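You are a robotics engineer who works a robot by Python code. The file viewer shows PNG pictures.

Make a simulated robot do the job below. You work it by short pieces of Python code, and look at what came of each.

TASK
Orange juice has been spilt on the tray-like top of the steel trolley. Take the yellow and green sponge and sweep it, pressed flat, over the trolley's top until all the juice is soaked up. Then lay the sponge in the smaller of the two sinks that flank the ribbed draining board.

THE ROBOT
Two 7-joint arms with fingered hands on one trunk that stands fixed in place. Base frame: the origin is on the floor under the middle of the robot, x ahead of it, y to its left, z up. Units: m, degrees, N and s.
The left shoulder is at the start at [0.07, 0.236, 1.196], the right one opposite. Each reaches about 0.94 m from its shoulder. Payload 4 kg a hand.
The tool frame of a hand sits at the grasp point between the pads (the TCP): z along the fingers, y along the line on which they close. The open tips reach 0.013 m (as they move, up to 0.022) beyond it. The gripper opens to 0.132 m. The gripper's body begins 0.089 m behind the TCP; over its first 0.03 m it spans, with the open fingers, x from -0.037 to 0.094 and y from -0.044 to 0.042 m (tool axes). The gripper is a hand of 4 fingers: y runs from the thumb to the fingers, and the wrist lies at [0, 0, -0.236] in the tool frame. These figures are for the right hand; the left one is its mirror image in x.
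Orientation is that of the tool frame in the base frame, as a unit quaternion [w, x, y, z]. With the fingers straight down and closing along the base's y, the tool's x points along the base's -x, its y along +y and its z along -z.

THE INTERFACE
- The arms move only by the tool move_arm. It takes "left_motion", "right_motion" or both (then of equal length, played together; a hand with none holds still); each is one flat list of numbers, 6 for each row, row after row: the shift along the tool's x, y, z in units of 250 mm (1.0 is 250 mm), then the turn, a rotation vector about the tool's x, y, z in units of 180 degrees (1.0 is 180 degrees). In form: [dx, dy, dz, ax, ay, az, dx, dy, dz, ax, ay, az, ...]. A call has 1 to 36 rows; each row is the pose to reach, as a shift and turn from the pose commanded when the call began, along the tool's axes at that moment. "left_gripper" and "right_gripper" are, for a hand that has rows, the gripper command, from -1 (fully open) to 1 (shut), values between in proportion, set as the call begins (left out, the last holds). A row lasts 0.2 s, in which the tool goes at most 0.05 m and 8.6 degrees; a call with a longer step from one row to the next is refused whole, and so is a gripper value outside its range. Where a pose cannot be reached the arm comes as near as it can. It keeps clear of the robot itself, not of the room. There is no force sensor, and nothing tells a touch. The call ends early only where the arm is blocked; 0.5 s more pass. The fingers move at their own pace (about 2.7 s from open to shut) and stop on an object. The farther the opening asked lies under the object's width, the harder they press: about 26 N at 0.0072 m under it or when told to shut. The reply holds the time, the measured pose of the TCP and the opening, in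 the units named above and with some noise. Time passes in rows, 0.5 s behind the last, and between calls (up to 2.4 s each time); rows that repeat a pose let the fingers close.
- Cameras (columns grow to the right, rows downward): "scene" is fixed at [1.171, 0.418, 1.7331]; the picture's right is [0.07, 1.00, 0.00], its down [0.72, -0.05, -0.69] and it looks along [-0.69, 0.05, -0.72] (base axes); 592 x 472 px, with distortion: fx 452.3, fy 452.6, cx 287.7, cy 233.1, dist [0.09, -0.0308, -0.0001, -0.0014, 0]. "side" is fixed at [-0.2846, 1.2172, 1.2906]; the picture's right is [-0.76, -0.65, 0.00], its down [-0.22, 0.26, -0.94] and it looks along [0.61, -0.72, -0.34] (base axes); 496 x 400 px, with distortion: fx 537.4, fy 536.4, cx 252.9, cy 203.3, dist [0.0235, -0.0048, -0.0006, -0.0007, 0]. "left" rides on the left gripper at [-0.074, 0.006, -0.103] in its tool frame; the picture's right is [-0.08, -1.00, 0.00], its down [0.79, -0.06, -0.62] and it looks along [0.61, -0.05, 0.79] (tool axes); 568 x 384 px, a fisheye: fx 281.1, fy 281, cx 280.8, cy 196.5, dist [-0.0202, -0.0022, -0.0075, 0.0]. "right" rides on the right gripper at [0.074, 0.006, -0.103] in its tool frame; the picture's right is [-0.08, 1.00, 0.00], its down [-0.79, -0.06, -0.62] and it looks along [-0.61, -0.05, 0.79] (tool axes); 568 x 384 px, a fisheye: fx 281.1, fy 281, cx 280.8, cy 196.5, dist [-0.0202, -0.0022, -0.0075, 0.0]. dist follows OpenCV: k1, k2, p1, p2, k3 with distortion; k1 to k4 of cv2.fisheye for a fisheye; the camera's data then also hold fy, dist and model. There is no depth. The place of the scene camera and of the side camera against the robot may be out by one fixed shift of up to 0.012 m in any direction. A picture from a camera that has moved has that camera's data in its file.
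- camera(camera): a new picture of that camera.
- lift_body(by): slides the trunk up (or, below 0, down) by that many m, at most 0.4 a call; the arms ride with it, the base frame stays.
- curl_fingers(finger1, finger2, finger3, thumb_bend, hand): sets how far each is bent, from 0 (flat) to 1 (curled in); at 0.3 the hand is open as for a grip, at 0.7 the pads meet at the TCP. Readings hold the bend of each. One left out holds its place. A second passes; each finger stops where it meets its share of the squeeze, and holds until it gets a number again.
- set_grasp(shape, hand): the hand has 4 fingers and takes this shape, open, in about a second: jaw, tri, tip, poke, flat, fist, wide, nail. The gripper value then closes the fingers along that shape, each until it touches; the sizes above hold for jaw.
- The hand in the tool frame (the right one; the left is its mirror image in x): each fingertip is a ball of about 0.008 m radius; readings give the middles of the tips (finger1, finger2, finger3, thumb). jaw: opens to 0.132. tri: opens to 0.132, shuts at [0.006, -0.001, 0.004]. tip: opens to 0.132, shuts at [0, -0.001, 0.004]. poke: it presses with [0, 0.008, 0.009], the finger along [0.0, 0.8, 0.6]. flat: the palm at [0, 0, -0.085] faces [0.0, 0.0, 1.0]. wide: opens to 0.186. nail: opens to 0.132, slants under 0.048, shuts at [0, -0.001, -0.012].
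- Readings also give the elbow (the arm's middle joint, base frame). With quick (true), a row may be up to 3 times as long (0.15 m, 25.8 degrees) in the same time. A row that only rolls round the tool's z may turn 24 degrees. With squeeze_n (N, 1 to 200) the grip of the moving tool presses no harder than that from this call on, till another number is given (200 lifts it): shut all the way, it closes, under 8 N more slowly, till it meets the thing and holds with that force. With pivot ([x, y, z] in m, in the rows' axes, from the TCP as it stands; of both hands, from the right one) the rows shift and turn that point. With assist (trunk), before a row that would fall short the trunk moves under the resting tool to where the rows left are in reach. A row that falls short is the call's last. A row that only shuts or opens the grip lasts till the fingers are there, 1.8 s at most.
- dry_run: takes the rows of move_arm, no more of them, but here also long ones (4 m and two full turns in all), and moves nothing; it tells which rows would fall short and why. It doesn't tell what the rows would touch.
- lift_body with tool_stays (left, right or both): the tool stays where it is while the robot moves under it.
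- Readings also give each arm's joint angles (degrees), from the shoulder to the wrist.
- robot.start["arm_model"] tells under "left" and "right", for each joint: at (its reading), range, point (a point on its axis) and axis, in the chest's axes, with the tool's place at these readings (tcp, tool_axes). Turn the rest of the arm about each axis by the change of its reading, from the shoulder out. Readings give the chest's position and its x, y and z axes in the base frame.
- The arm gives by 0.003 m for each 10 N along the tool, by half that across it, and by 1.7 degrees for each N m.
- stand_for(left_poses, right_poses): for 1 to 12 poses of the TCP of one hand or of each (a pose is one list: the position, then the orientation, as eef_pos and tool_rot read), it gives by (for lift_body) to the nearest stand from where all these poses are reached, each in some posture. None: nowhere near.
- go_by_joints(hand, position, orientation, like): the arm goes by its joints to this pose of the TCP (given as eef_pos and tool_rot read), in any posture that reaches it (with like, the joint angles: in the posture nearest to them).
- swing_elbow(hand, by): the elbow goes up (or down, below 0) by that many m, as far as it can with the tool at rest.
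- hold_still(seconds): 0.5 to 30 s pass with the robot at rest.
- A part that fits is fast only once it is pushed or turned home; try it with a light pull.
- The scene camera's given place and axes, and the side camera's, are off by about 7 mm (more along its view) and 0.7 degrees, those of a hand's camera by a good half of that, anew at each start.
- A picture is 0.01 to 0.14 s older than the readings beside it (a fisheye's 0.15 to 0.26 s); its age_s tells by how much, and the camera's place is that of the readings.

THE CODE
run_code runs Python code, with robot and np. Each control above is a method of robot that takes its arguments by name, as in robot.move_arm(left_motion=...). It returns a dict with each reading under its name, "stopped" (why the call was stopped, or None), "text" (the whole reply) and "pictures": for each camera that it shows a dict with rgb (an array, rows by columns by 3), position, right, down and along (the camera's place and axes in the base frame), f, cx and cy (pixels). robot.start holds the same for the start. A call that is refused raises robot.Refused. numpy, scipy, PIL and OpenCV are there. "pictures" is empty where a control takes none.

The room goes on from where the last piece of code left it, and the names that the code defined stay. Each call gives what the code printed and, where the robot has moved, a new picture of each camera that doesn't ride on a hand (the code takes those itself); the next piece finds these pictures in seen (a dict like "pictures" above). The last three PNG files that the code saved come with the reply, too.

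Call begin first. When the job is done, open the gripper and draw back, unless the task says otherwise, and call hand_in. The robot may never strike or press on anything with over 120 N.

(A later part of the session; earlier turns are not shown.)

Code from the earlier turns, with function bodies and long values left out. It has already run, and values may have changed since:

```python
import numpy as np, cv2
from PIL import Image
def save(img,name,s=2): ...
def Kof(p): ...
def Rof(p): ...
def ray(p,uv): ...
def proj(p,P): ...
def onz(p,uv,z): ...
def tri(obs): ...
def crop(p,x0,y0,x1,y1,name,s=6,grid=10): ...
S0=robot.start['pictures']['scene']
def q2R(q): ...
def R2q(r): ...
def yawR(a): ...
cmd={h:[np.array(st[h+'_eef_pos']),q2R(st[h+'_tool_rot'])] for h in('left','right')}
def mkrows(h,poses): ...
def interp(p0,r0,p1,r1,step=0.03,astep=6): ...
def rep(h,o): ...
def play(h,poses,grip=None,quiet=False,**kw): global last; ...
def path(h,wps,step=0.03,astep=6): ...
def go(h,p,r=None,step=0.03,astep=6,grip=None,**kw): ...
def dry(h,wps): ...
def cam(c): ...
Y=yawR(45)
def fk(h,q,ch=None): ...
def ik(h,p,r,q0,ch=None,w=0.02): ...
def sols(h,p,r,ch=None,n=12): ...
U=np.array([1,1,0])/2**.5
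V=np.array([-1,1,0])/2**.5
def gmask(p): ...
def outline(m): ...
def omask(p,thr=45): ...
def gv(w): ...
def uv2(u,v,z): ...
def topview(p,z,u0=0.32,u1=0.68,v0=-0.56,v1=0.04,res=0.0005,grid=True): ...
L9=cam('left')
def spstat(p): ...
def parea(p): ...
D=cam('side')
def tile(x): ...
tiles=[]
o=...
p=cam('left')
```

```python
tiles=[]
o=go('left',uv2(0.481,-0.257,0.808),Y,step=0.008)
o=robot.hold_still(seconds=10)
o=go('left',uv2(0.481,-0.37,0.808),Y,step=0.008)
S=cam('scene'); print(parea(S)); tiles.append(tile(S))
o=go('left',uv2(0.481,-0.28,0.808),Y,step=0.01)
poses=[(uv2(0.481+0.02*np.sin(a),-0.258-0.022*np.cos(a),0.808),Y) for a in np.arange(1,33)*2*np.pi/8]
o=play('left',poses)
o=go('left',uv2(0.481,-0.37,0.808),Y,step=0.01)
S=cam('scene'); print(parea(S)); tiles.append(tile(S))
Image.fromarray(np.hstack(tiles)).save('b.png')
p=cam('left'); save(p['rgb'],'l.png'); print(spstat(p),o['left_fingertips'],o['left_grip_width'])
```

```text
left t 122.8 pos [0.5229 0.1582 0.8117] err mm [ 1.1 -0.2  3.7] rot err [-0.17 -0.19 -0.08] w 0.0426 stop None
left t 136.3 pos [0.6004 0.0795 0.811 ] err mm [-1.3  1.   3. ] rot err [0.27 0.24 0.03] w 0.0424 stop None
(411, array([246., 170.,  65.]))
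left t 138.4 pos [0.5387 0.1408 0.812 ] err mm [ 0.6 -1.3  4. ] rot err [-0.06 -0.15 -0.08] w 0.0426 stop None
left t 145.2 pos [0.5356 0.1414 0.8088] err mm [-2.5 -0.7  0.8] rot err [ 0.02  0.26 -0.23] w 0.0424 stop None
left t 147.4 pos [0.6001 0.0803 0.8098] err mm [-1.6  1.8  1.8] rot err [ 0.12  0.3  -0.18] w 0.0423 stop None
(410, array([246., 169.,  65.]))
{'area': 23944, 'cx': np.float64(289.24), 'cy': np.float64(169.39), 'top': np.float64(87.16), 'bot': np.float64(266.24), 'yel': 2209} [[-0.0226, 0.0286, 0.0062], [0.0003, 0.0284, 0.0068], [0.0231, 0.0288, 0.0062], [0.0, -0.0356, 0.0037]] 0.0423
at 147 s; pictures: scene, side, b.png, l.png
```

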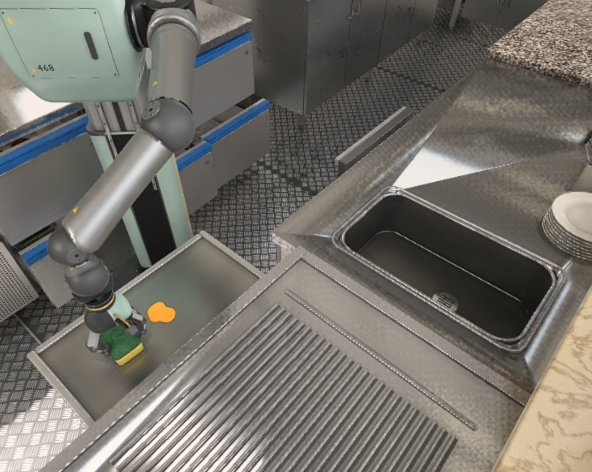

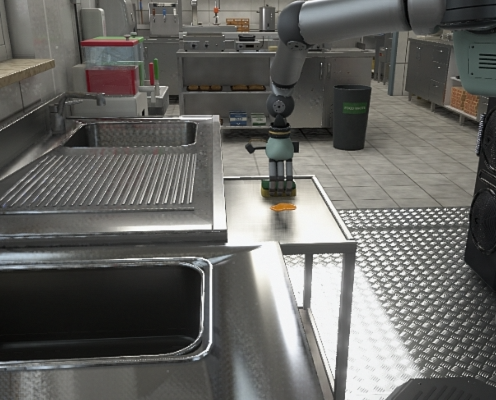

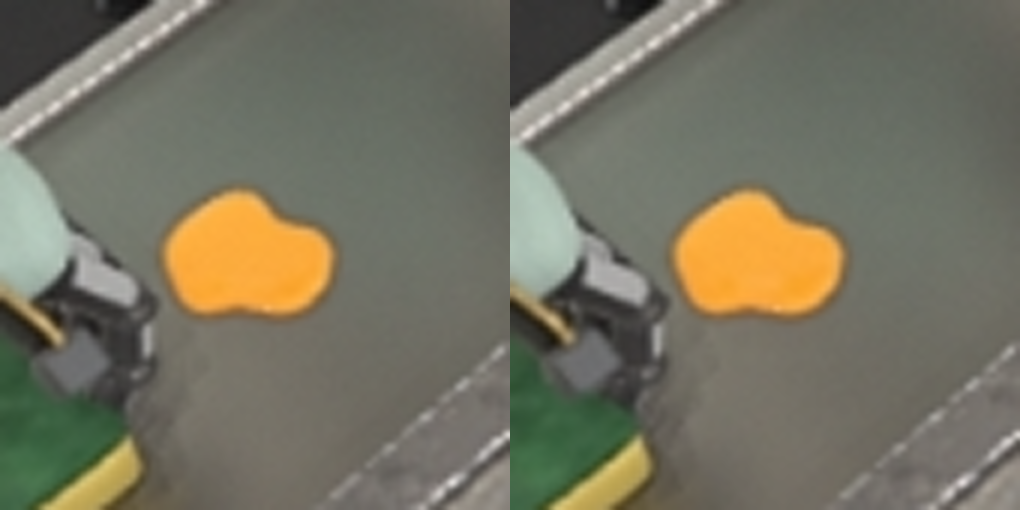

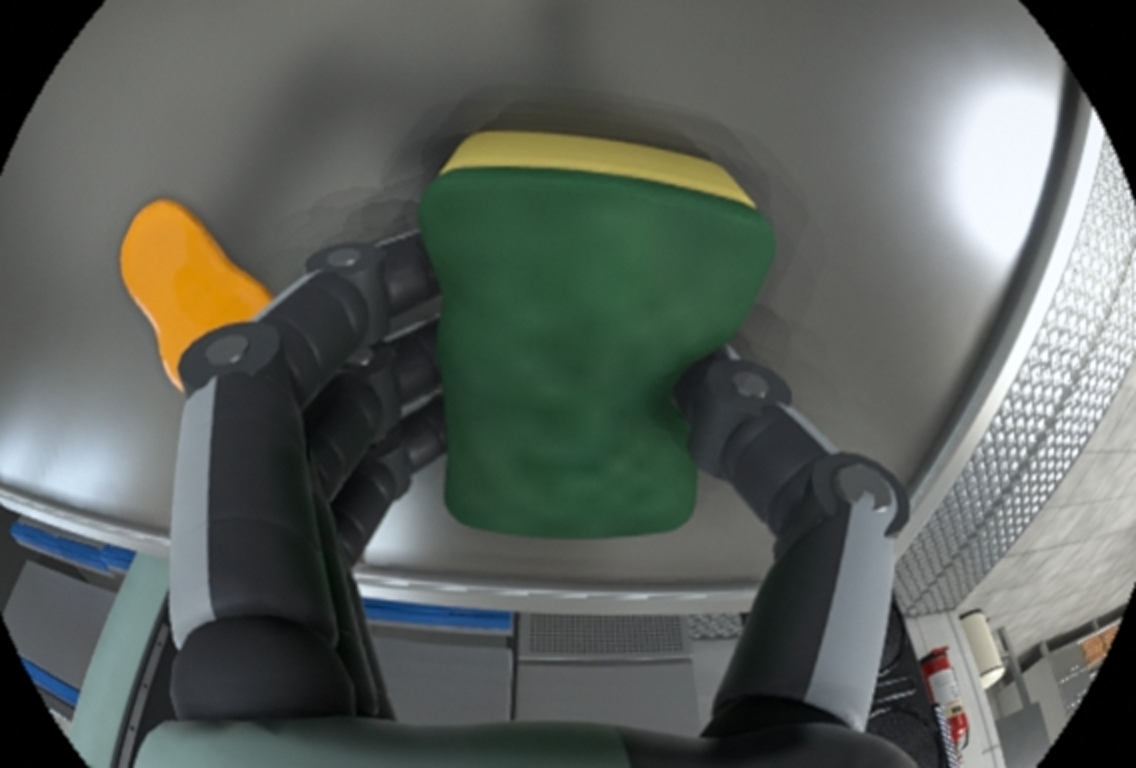

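```python
o=go('left',uv2(0.481,-0.37,0.835),Y,step=0.005)
o=robot.hold_still(seconds=0.5)
p=cam('left'); print(spstat(p))
D=cam('side'); crop(D,240,160,320,230,'b.png',12)
o=go('left',uv2(0.49,-0.15,0.83),Y,step=0.025)
o=robot.hold_still(seconds=0.5)
La=cam('left'); save(La['rgb'],'l.png')
kw=dict(u0=0.42,u1=0.54,v0=-0.32,v1=-0.20,res=0.0002)
Image.fromarray(np.hstack([topview(L9,0.791,**kw),topview(La,0.791,**kw)])).save('a.png')
```

```text
left t 148.8 pos [0.5996 0.079  0.8346] err mm [-2.1  0.5 -0.4] rot err [ 0.06  0.15 -0.18] w 0.0424 stop None
{'area': 22458, 'cx': np.float64(292.11), 'cy': np.float64(162.19), 'top': np.float64(80.65), 'bot': np.float64(255.05), 'yel': 1550}
left t 152.3 pos [0.4522 0.2409 0.8303] err mm [-0.3  0.5  0.3] rot err [ 0.06  0.15 -0.18] w 0.0424 stop None
at 153 s; pictures: scene, side, b.png, l.png, a.png
```

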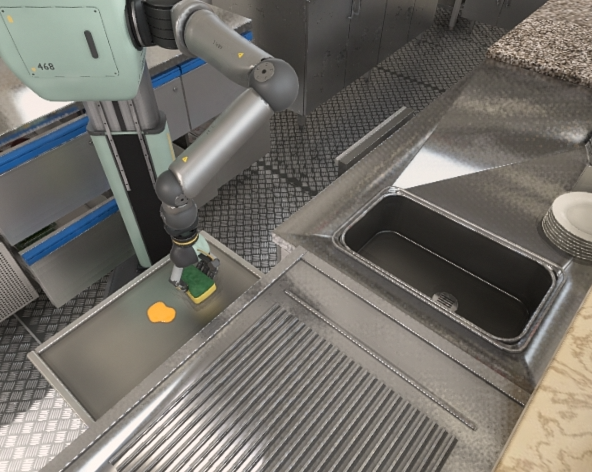

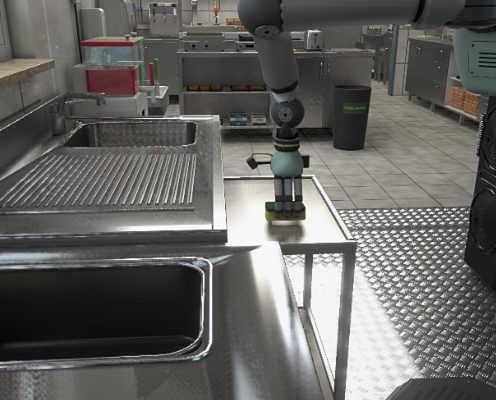

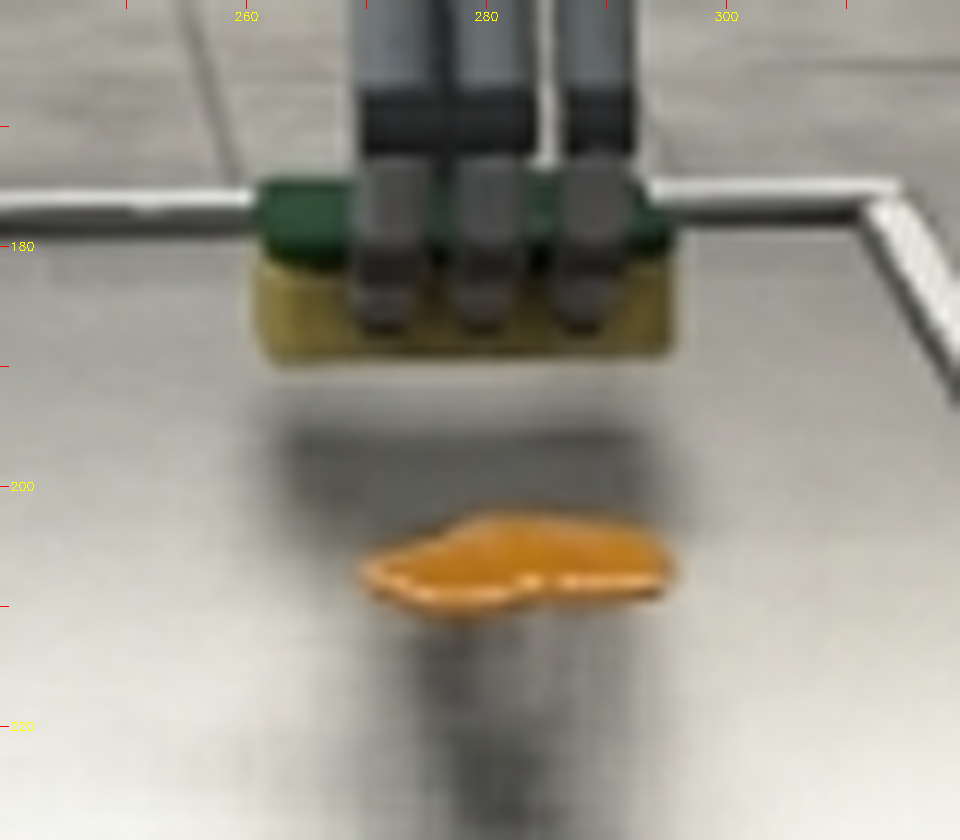

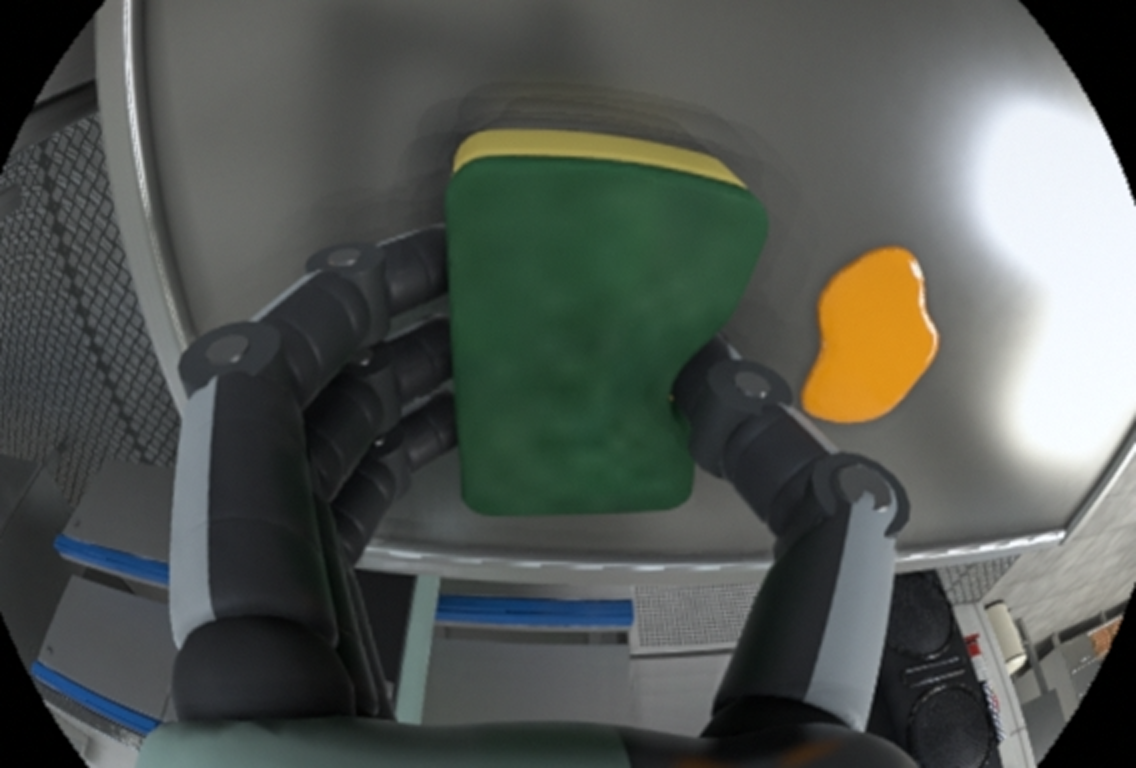

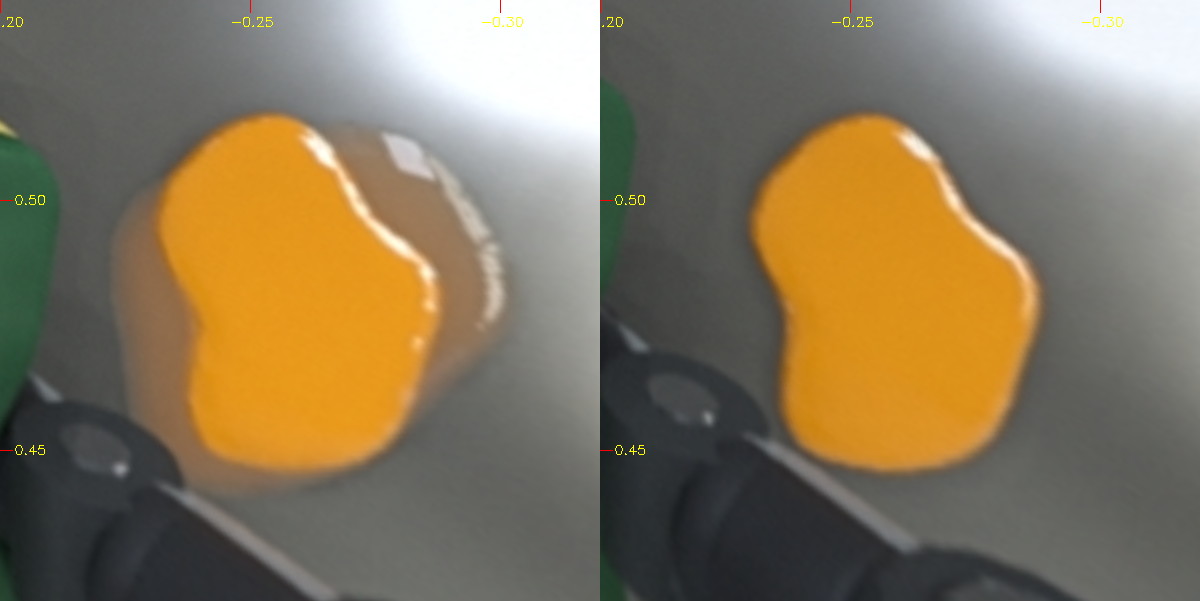

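```python
tiles=[]
o=go('left',uv2(0.481,-0.15,0.807),Y,step=0.005)
for u in (0.481,0.45,0.51):
    o=play('left',path('left',[(uv2(u,-0.15,0.807),Y),(uv2(u,-0.37,0.807),Y),(uv2(u,-0.15,0.807),Y),(uv2(u,-0.37,0.807),Y),(uv2(u,-0.15,0.807),Y)],step=0.032))
    S=cam('scene'); print(parea(S)); tiles.append(tile(S))
Image.fromarray(np.hstack(tiles)).save('b.png')
p=cam('left'); save(p['rgb'],'l.png'); print(spstat(p),o['left_fingertips'],o['left_grip_width'])
```

```text
left t 154.2 pos [0.4472 0.234  0.8105] err mm [ 1.  -0.1  3.5] rot err [0.   0.   0.03] w 0.0424 stop None
left t 160.4 pos [0.4469 0.2327 0.811 ] err mm [ 0.7 -1.4  4. ] rot err [-0.38 -0.28 -0.08] w 0.0428 stop None
(407, array([249., 180.,  76.]))
left t 166.7 pos [0.4244 0.2098 0.8093] err mm [ 0.1 -2.3  2.3] rot err [-0.38 -0.28 -0.08] w 0.0429 stop None
(409, array([249., 180.,  76.]))
left t 173.0 pos [0.4665 0.2553 0.8115] err mm [-0.2  0.7  4.5] rot err [-0.27 -0.24  0.03] w 0.0429 stop None
(407, array([249., 179.,  75.]))
{'area': 24390, 'cx': np.float64(293.36), 'cy': np.float64(165.59), 'top': np.float64(82.38), 'bot': np.float64(263.54), 'yel': 1835} [[-0.0235, 0.0267, 0.0056], [-0.0004, 0.027, 0.0049], [0.0234, 0.0263, 0.0064], [0.0004, -0.0355, 0.0038]] 0.0429
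at 173 s; pictures: scene, side, b.png, l.png
```

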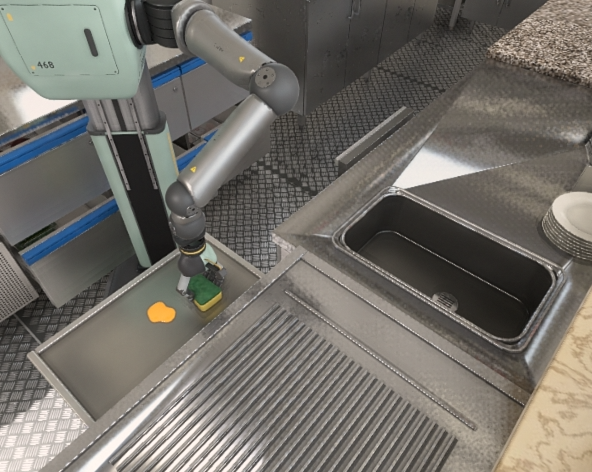

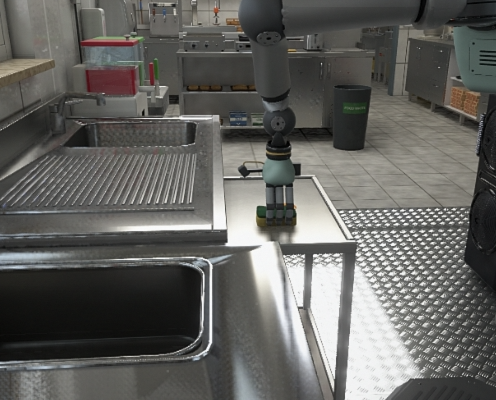

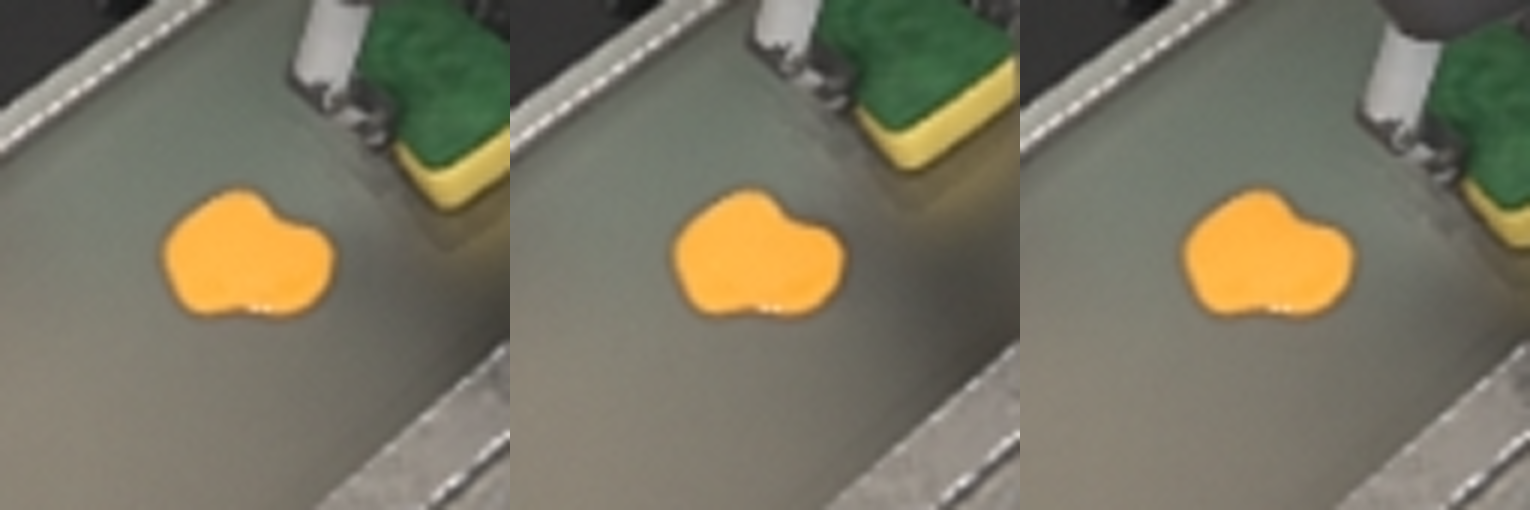

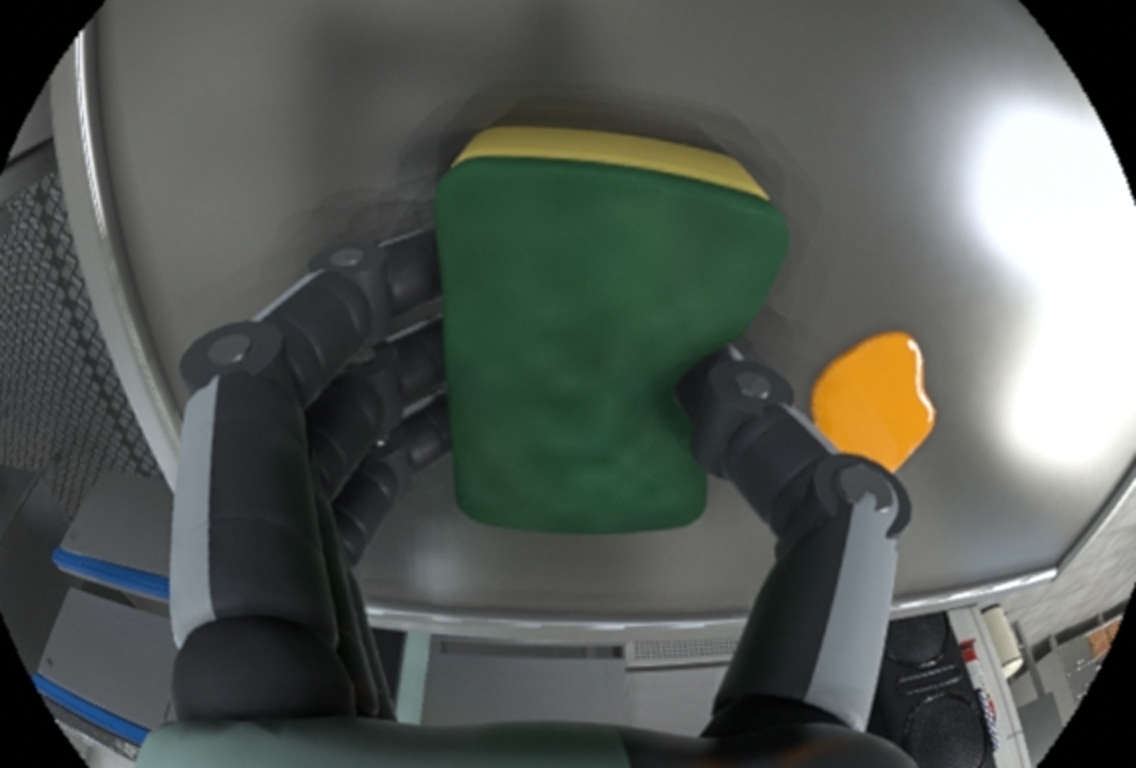

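```python
tiles=[]
o=go('left',uv2(0.481,-0.256,0.808),Y,step=0.015)
o=go('left',uv2(0.481,-0.256,0.816),Y,step=0.003)
o=play('left',[tuple(cmd['left'])]*5,grip=gv(0.078))
o=robot.hold_still(seconds=8)
p=cam('left'); save(p['rgb'],'l0.png'); tiles.append(tile(cam('scene')))
o=play('left',[tuple(cmd['left'])]*5,grip=gv(0.057))
o=robot.hold_still(seconds=0.5)
o=go('left',uv2(0.481,-0.256,0.8115),Y,step=0.003)
for v in (-0.37,-0.15):
    o=go('left',uv2(0.481,v,0.8115),Y,step=0.012)
    S=cam('scene'); print(parea(S)); tiles.append(tile(S))
Image.fromarray(np.hstack(tiles)).save('b.png')
p=cam('left'); save(p['rgb'],'l.png'); print(spstat(p),o['left_fingertips'],o['left_grip_width'])
```

```text
left t 175.1 pos [0.5216 0.1586 0.8099] err mm [ 0.5 -0.5  1.9] rot err [ 0.21  0.09 -0.08] w 0.0421 stop None
left t 176.1 pos [0.5208 0.1597 0.8167] err mm [-0.3  0.6  0.7] rot err [ 0.    0.   -0.08] w 0.0422 stop None
left t 177.8 pos [0.5208 0.1594 0.8169] err mm [-0.3  0.3  0.9] rot err [ 0.    0.   -0.08] w 0.0779 stop None
left t 188.1 pos [0.5208 0.1594 0.817 ] err mm [-0.3  0.3  1. ] rot err [ 0.    0.   -0.08] w 0.049 stop None
left t 189.3 pos [0.5211 0.1588 0.8132] err mm [-0.  -0.3  1.7] rot err [ 0.    0.   -0.08] w 0.0506 stop None
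left t 191.8 pos [0.6027 0.0781 0.8127] err mm [ 1.  -0.4  1.2] rot err [ 0.21  0.09 -0.08] w 0.0503 stop None
(410, array([245., 169.,  64.]))
left t 195.9 pos [0.4476 0.2331 0.8125] err mm [ 1.4 -1.   1. ] rot err [-0.21 -0.09 -0.23] w 0.0501 stop None
(410, array([249., 180.,  76.]))
{'area': 24948, 'cx': np.float64(289.84), 'cy': np.float64(163.08), 'top': np.float64(80.53), 'bot': np.float64(260.62), 'yel': 1814} [[-0.0225, 0.0322, 0.0047], [-0.0003, 0.0309, 0.0048], [0.0227, 0.0308, 0.0061], [0.0001, -0.0358, 0.0041]] 0.0501
at 196 s; pictures: scene, side, l0.png, b.png, l.png
```

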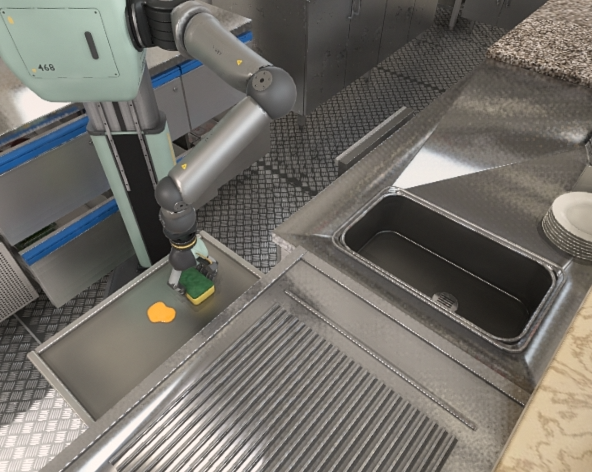

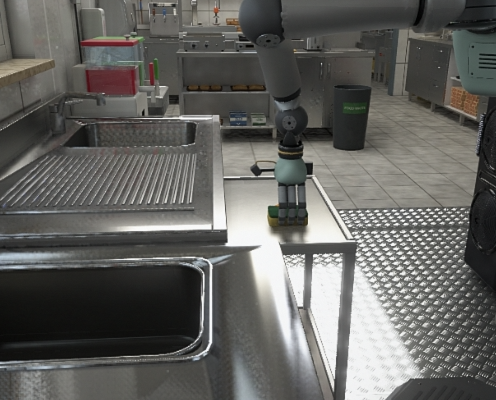

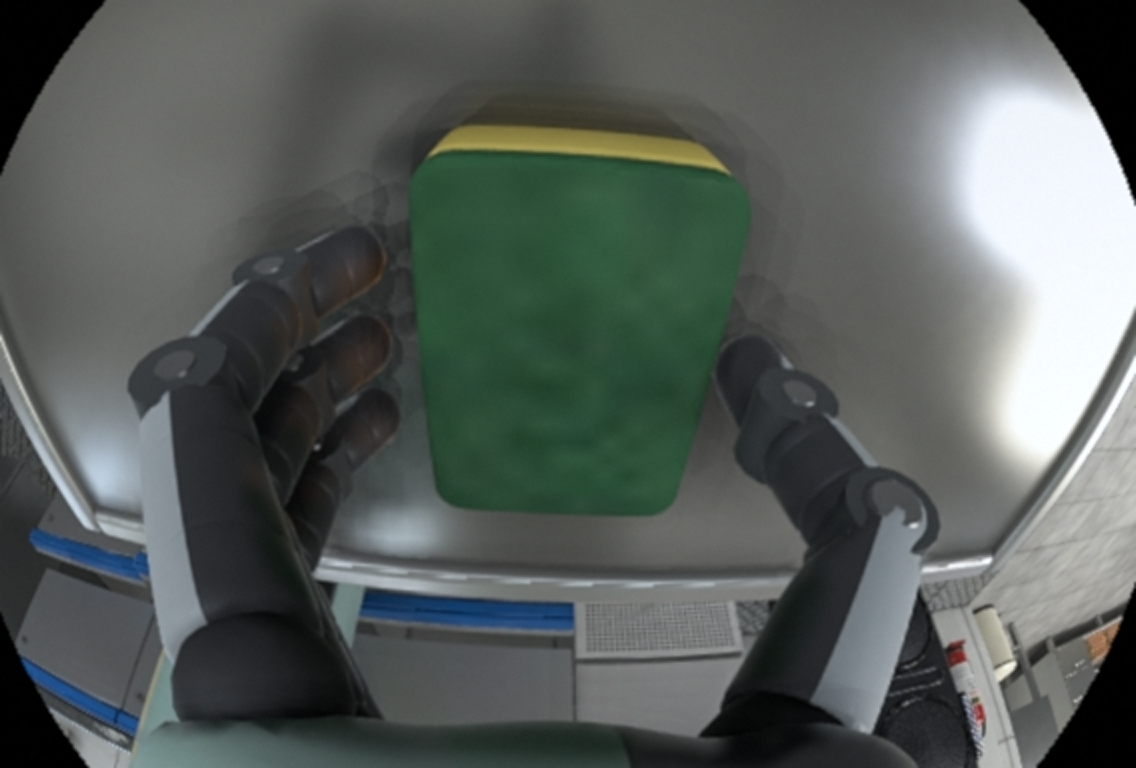

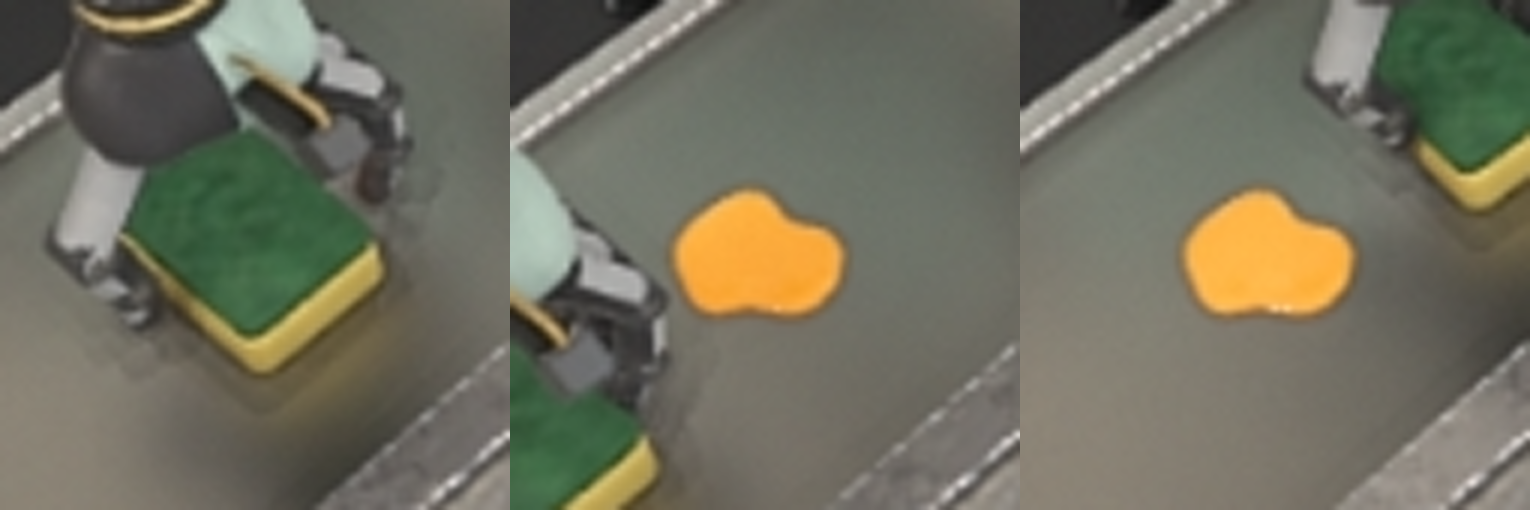

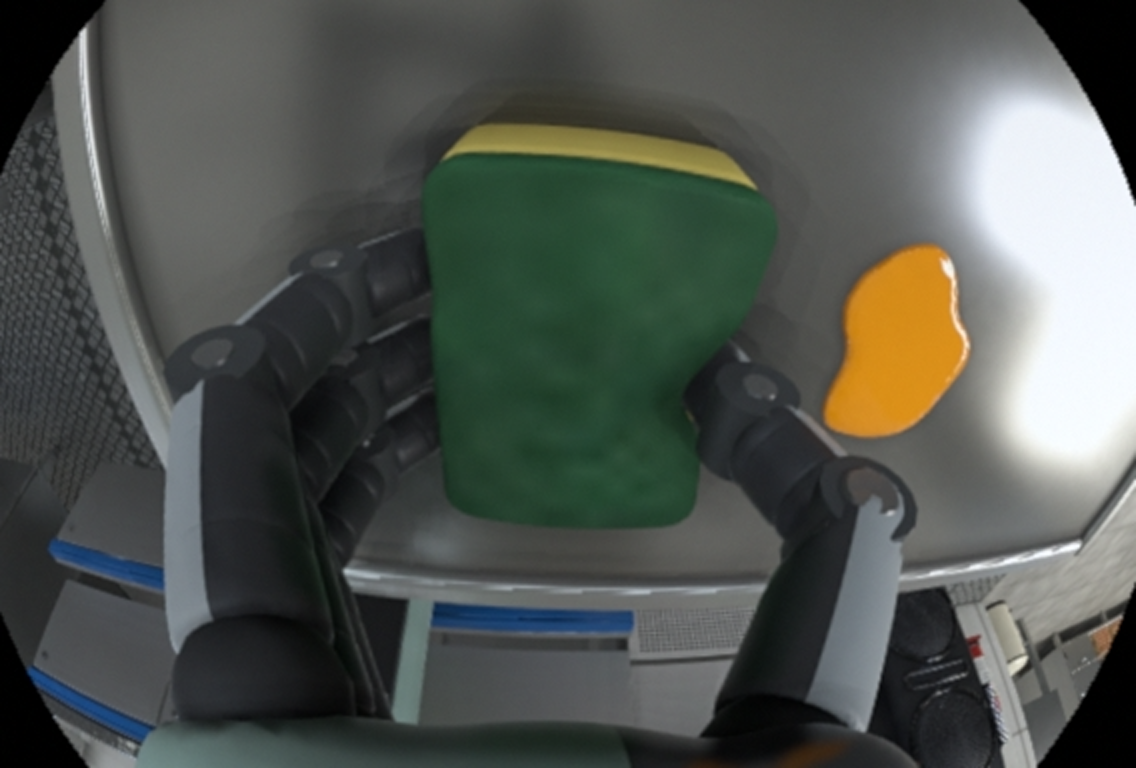

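```python
o=go('left',uv2(0.481,-0.15,0.816),Y,step=0.003)
o=play('left',[tuple(cmd['left'])]*5,grip=gv(0.08))
o=go('left',uv2(0.481,-0.15,0.85),Y,step=0.01)
o=play('left',[tuple(cmd['left'])]*7,grip=gv(0.022))
o=robot.hold_still(seconds=0.5); print(o['left_fingertips'],o['left_grip_width'])
p=cam('left')
P=onz(p,outline(gmask(p)),0.822); r=cv2.minAreaRect((np.c_[P@U,P@V]*1000).astype(np.float32)); print(r)
save(p['rgb'],'l0.png')
```

```text
left t 196.6 pos [0.4457 0.2356 0.8163] err mm [-0.5  1.5  0.3] rot err [ 0.06  0.15 -0.08] w 0.0502 stop None
left t 198.4 pos [0.446  0.2353 0.8162] err mm [-0.2  1.2  0.2] rot err [ 0.06  0.15 -0.08] w 0.0802 stop None
left t 199.6 pos [0.446  0.2344 0.8493] err mm [-0.2  0.3 -0.7] rot err [ 0.06  0.15 -0.08] w 0.0802 stop None
left t 202.4 pos [0.446  0.2345 0.8489] err mm [-0.2  0.4 -1.1] rot err [ 0.06  0.15 -0.08] w 0.0226 stop None
[[-0.0228, 0.0192, 0.0055], [0.0001, 0.0173, 0.005], [0.0233, 0.0186, 0.0056], [-0.0004, -0.0213, 0.0026]] 0.0226
((484.12152099609375, -150.5894317626953), (63.84834289550781, 93.70108795166016), 89.9415054321289)
at 203 s; pictures: scene, side, l0.png
```

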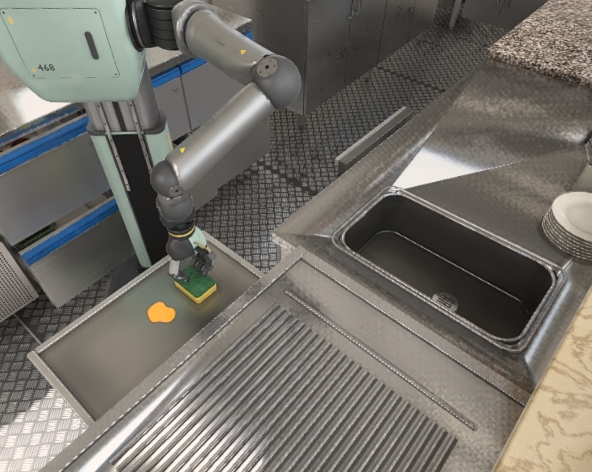

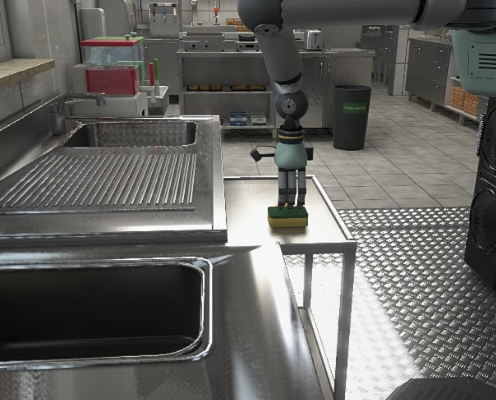

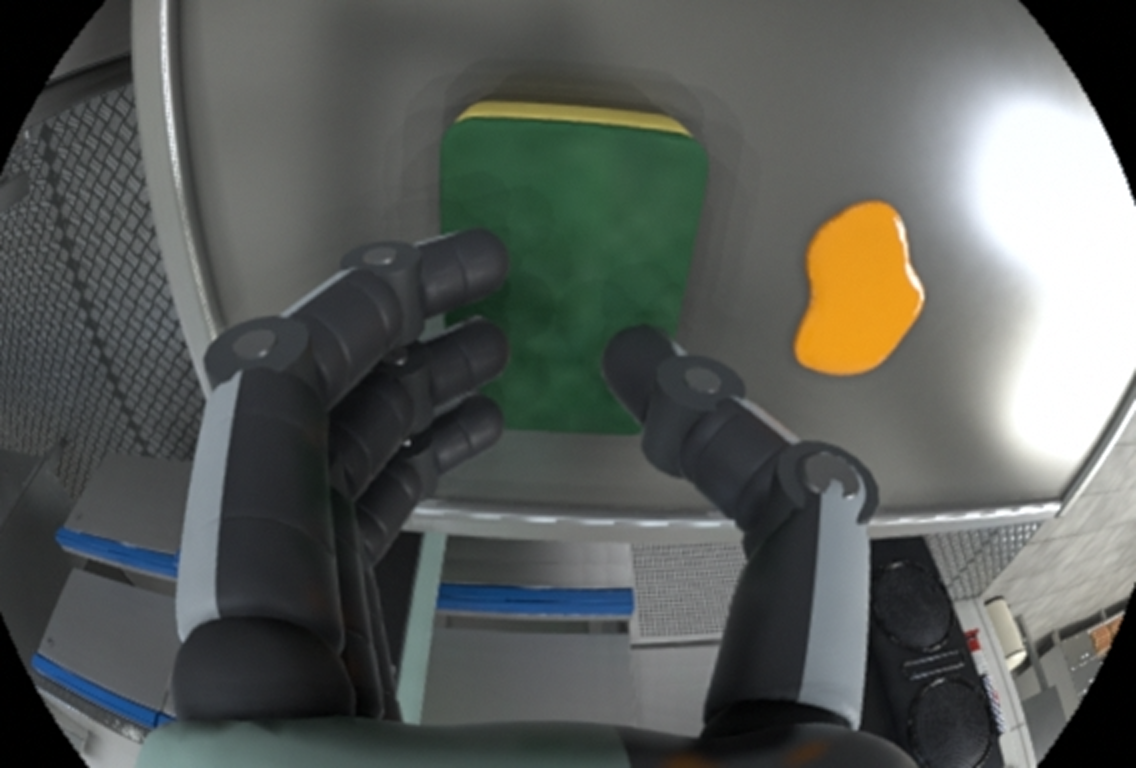

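```python
o=go('left',uv2(0.483,-0.153,0.84),Y,step=0.005)
for z in (0.834,0.830,0.826,0.822,0.819,0.816,0.813):
    o=go('left',uv2(0.483,-0.153,z),Y,step=0.003,quiet=True)
    e=(o['left_eef_pos'][2]-z)*1000
    print(z,round(e,1),o['left_fingertips'],o['left_grip_width'])
    if e>6: break
p=cam('left'); save(p['rgb'],'l.png')
D=cam('side'); crop(D,250,170,330,250,'b.png',10)
```

```text
left t 204.1 pos [0.449  0.2335 0.8408] err mm [-0.7  0.2  0.8] rot err [ 0.06  0.15 -0.08] w 0.0227 stop None
0.834 1.3 [[-0.0228, 0.0192, 0.0055], [0.0001, 0.0184, 0.0048], [0.0233, 0.0186, 0.0056], [0.0007, -0.0195, 0.003]] 0.023
0.83 1.9 [[-0.0234, 0.0186, 0.0065], [0.0001, 0.0184, 0.0048], [0.0233, 0.0186, 0.0056], [-0.0001, -0.0201, 0.0045]] 0.0209
0.826 2.1 [[-0.0234, 0.0184, 0.0053], [0.0001, 0.0184, 0.0048], [0.0233, 0.0186, 0.0056], [-0.0001, -0.0201, 0.0045]] 0.0221
0.822 4.8 [[-0.0234, 0.0184, 0.0053], [0.0001, 0.0184, 0.0048], [0.0228, 0.0196, 0.0059], [0.0008, -0.0193, 0.0033]] 0.0227
0.819 5.2 [[-0.0234, 0.0184, 0.0053], [0.0001, 0.0184, 0.0048], [0.0227, 0.0189, 0.0056], [0.0008, -0.0193, 0.0033]] 0.0234
0.816 7.6 [[-0.0234, 0.0184, 0.0053], [0.0001, 0.0196, 0.006], [0.0227, 0.0189, 0.0056], [0.0008, -0.0193, 0.0033]] 0.0218
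at 209 s; pictures: scene, side, l.png, b.png
```

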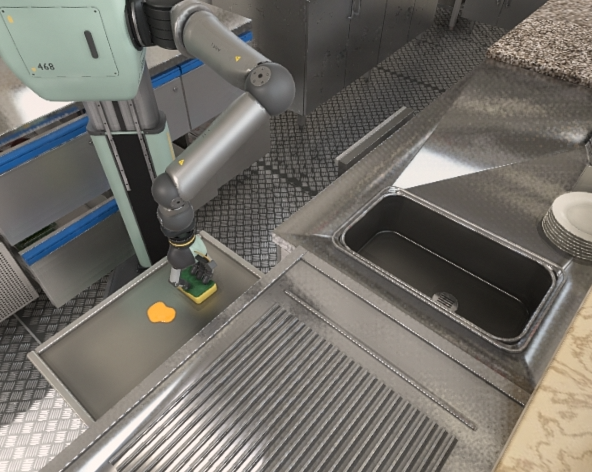

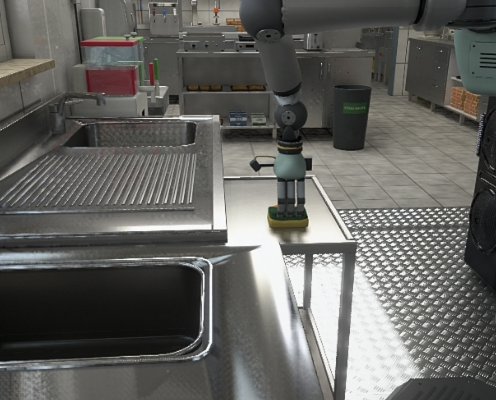

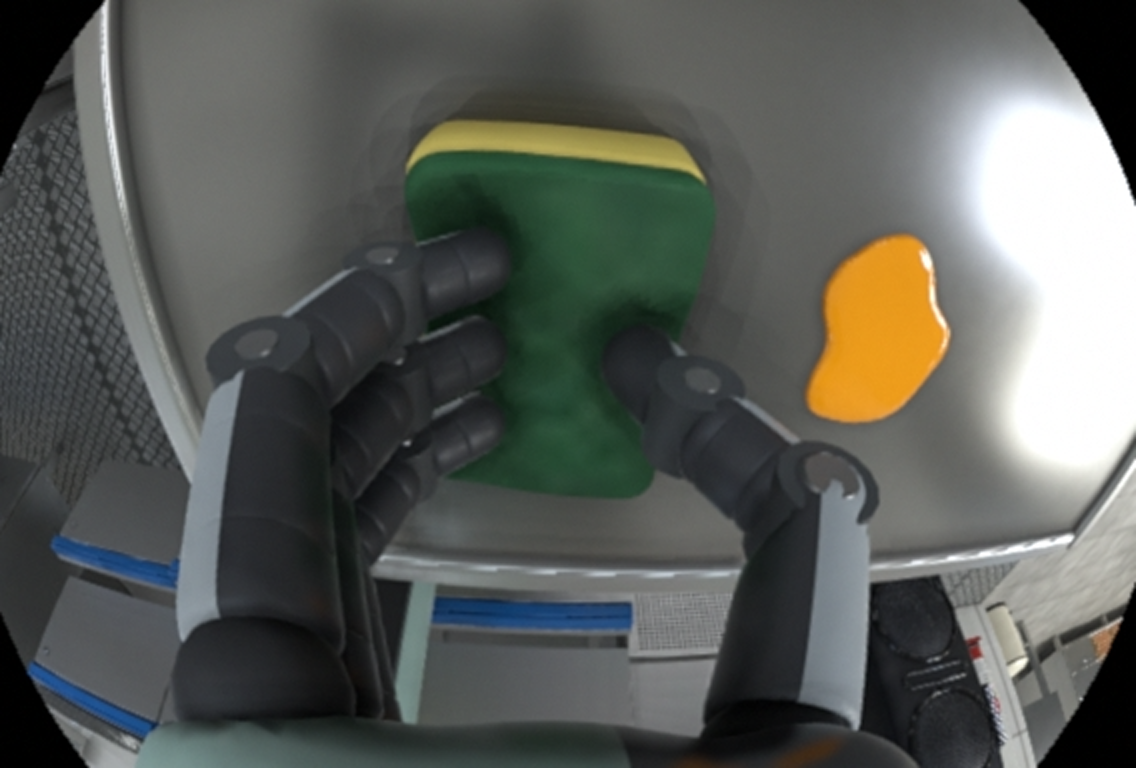

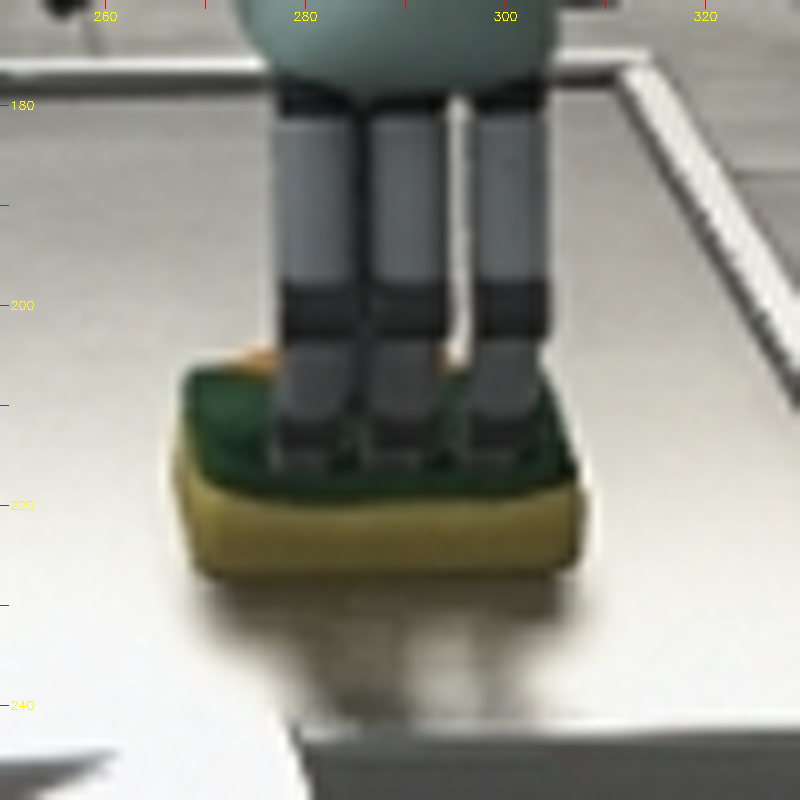

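```python
tiles=[]
o=go('left',uv2(0.483,-0.19,0.816),Y,step=0.006)
p=cam('left'); save(p['rgb'],'l0.png'); s=spstat(p); print(s)
tiles.append(tile(cam('scene')))
Image.fromarray(np.hstack(tiles)).save('b.png')
```

```text
left t 210.5 pos [0.4763 0.2103 0.8229] err mm [0.4 3.1 6.9] rot err [ 0.68  0.16 -0.08] w 0.0221 stop None
{'area': 10688, 'cx': np.float64(288.9), 'cy': np.float64(140.67), 'top': np.float64(77.16), 'bot': np.float64(219.35), 'yel': 3159}
at 211 s; pictures: scene, side, l0.png, b.png
```

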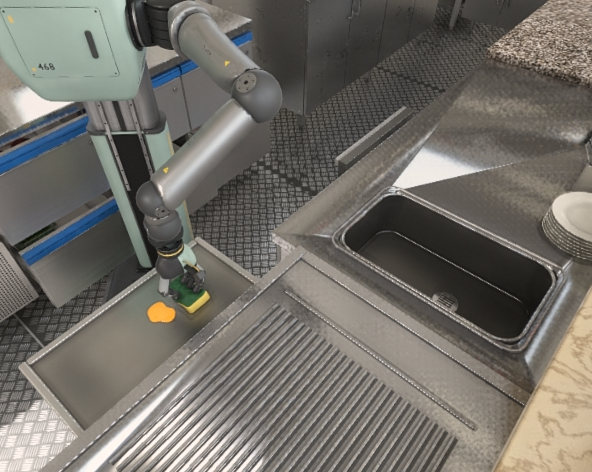

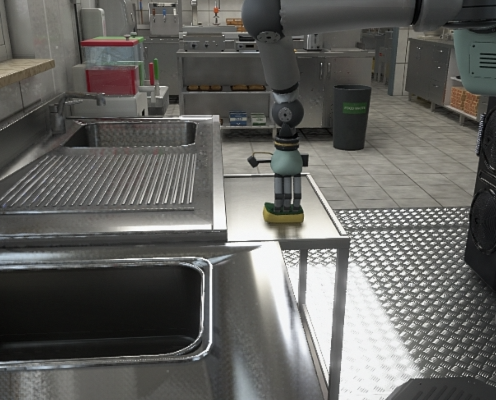

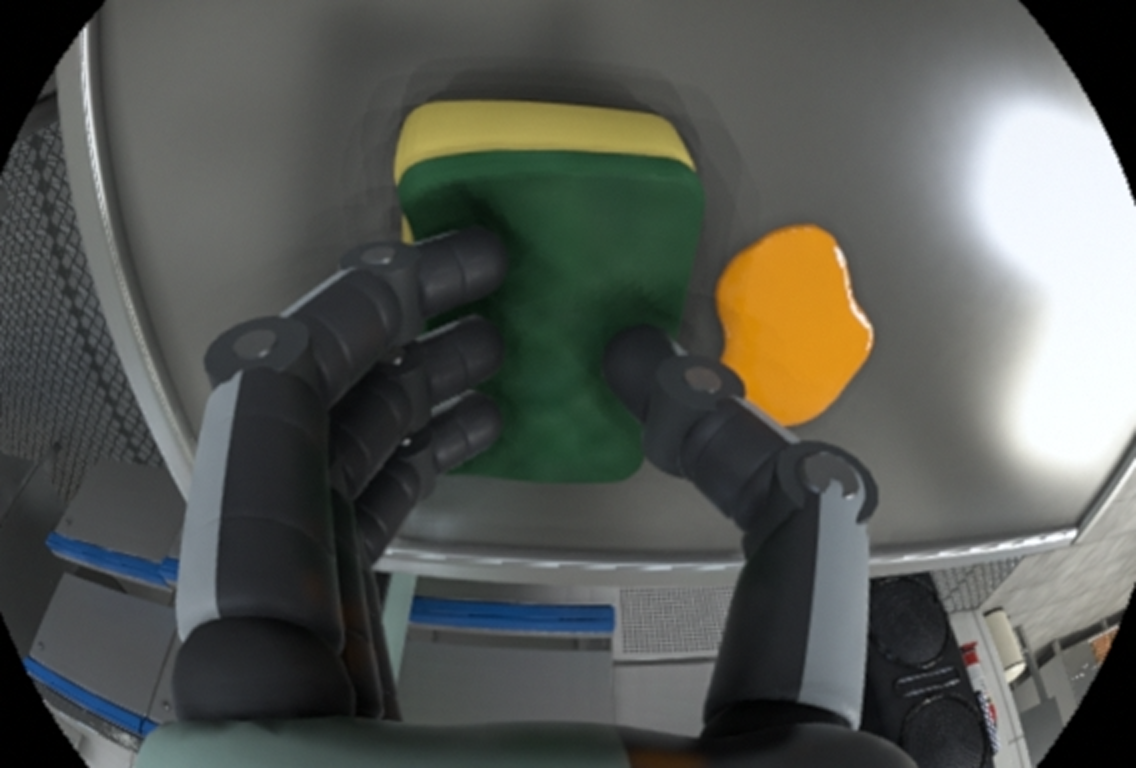

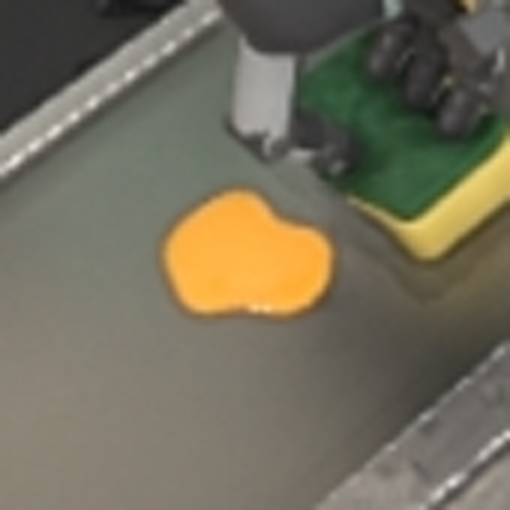

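```python
S1=cam('scene')
def corners(p,name):
    a=topview(S0,0.803,u0=0.32,u1=0.68,v0=-0.58,v1=0.04,res=0.0006); b=topview(p,0.803,u0=0.32,u1=0.68,v0=-0.58,v1=0.04,res=0.0006)
    Image.fromarray(np.vstack([a,b])).save(name)
def tshift(p):
    # edges of the trolley rim in the rectified scene view, against the start
    out={}
    def prof(pp,us,vs,axis):
        uu,vv=np.meshgrid(us,vs,indexing='ij'); P=uu[...,None]*U+vv[...,None]*V+[0,0,0.803]
        px=proj(pp,P.reshape(-1,3)).reshape(len(us),len(vs),2).astype(np.float32)
        g=cv2.remap(pp['rgb'],px[...,0],px[...,1],cv2.INTER_CUBIC).astype(float).mean(2).mean(axis)
        g=np.gradient(cv2.GaussianBlur(g[None],(0,0),2)[0]); return g
    for nm,us,vs,ax in (('dv_far',np.arange(0.40,0.56,0.002),np.arange(-0.60,-0.44,0.0005),0),('dv_near',np.arange(0.50,0.60,0.002),np.arange(-0.09,0.05,0.0005),0),('du_far',np.arange(0.30,0.42,0.0005),np.arange(-0.46,-0.36,0.002),1),('du_mid',np.arange(0.30,0.42,0.0005),np.arange(-0.34,-0.26,0.002),1)):
        a=prof(S0,us,vs,ax); b=prof(p,us,vs,ax); c=np.correlate(b,a,'full'); out[nm]=(np.argmax(c)-len(a)+1)*0.5
    return out
print(tshift(S1)); corners(S1,'a.png')
```

```text
{'dv_far': np.float64(-24.0), 'dv_near': np.float64(-23.0), 'du_far': np.float64(12.0), 'du_mid': np.float64(11.0)}
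at 211 s; pictures: a.png
```

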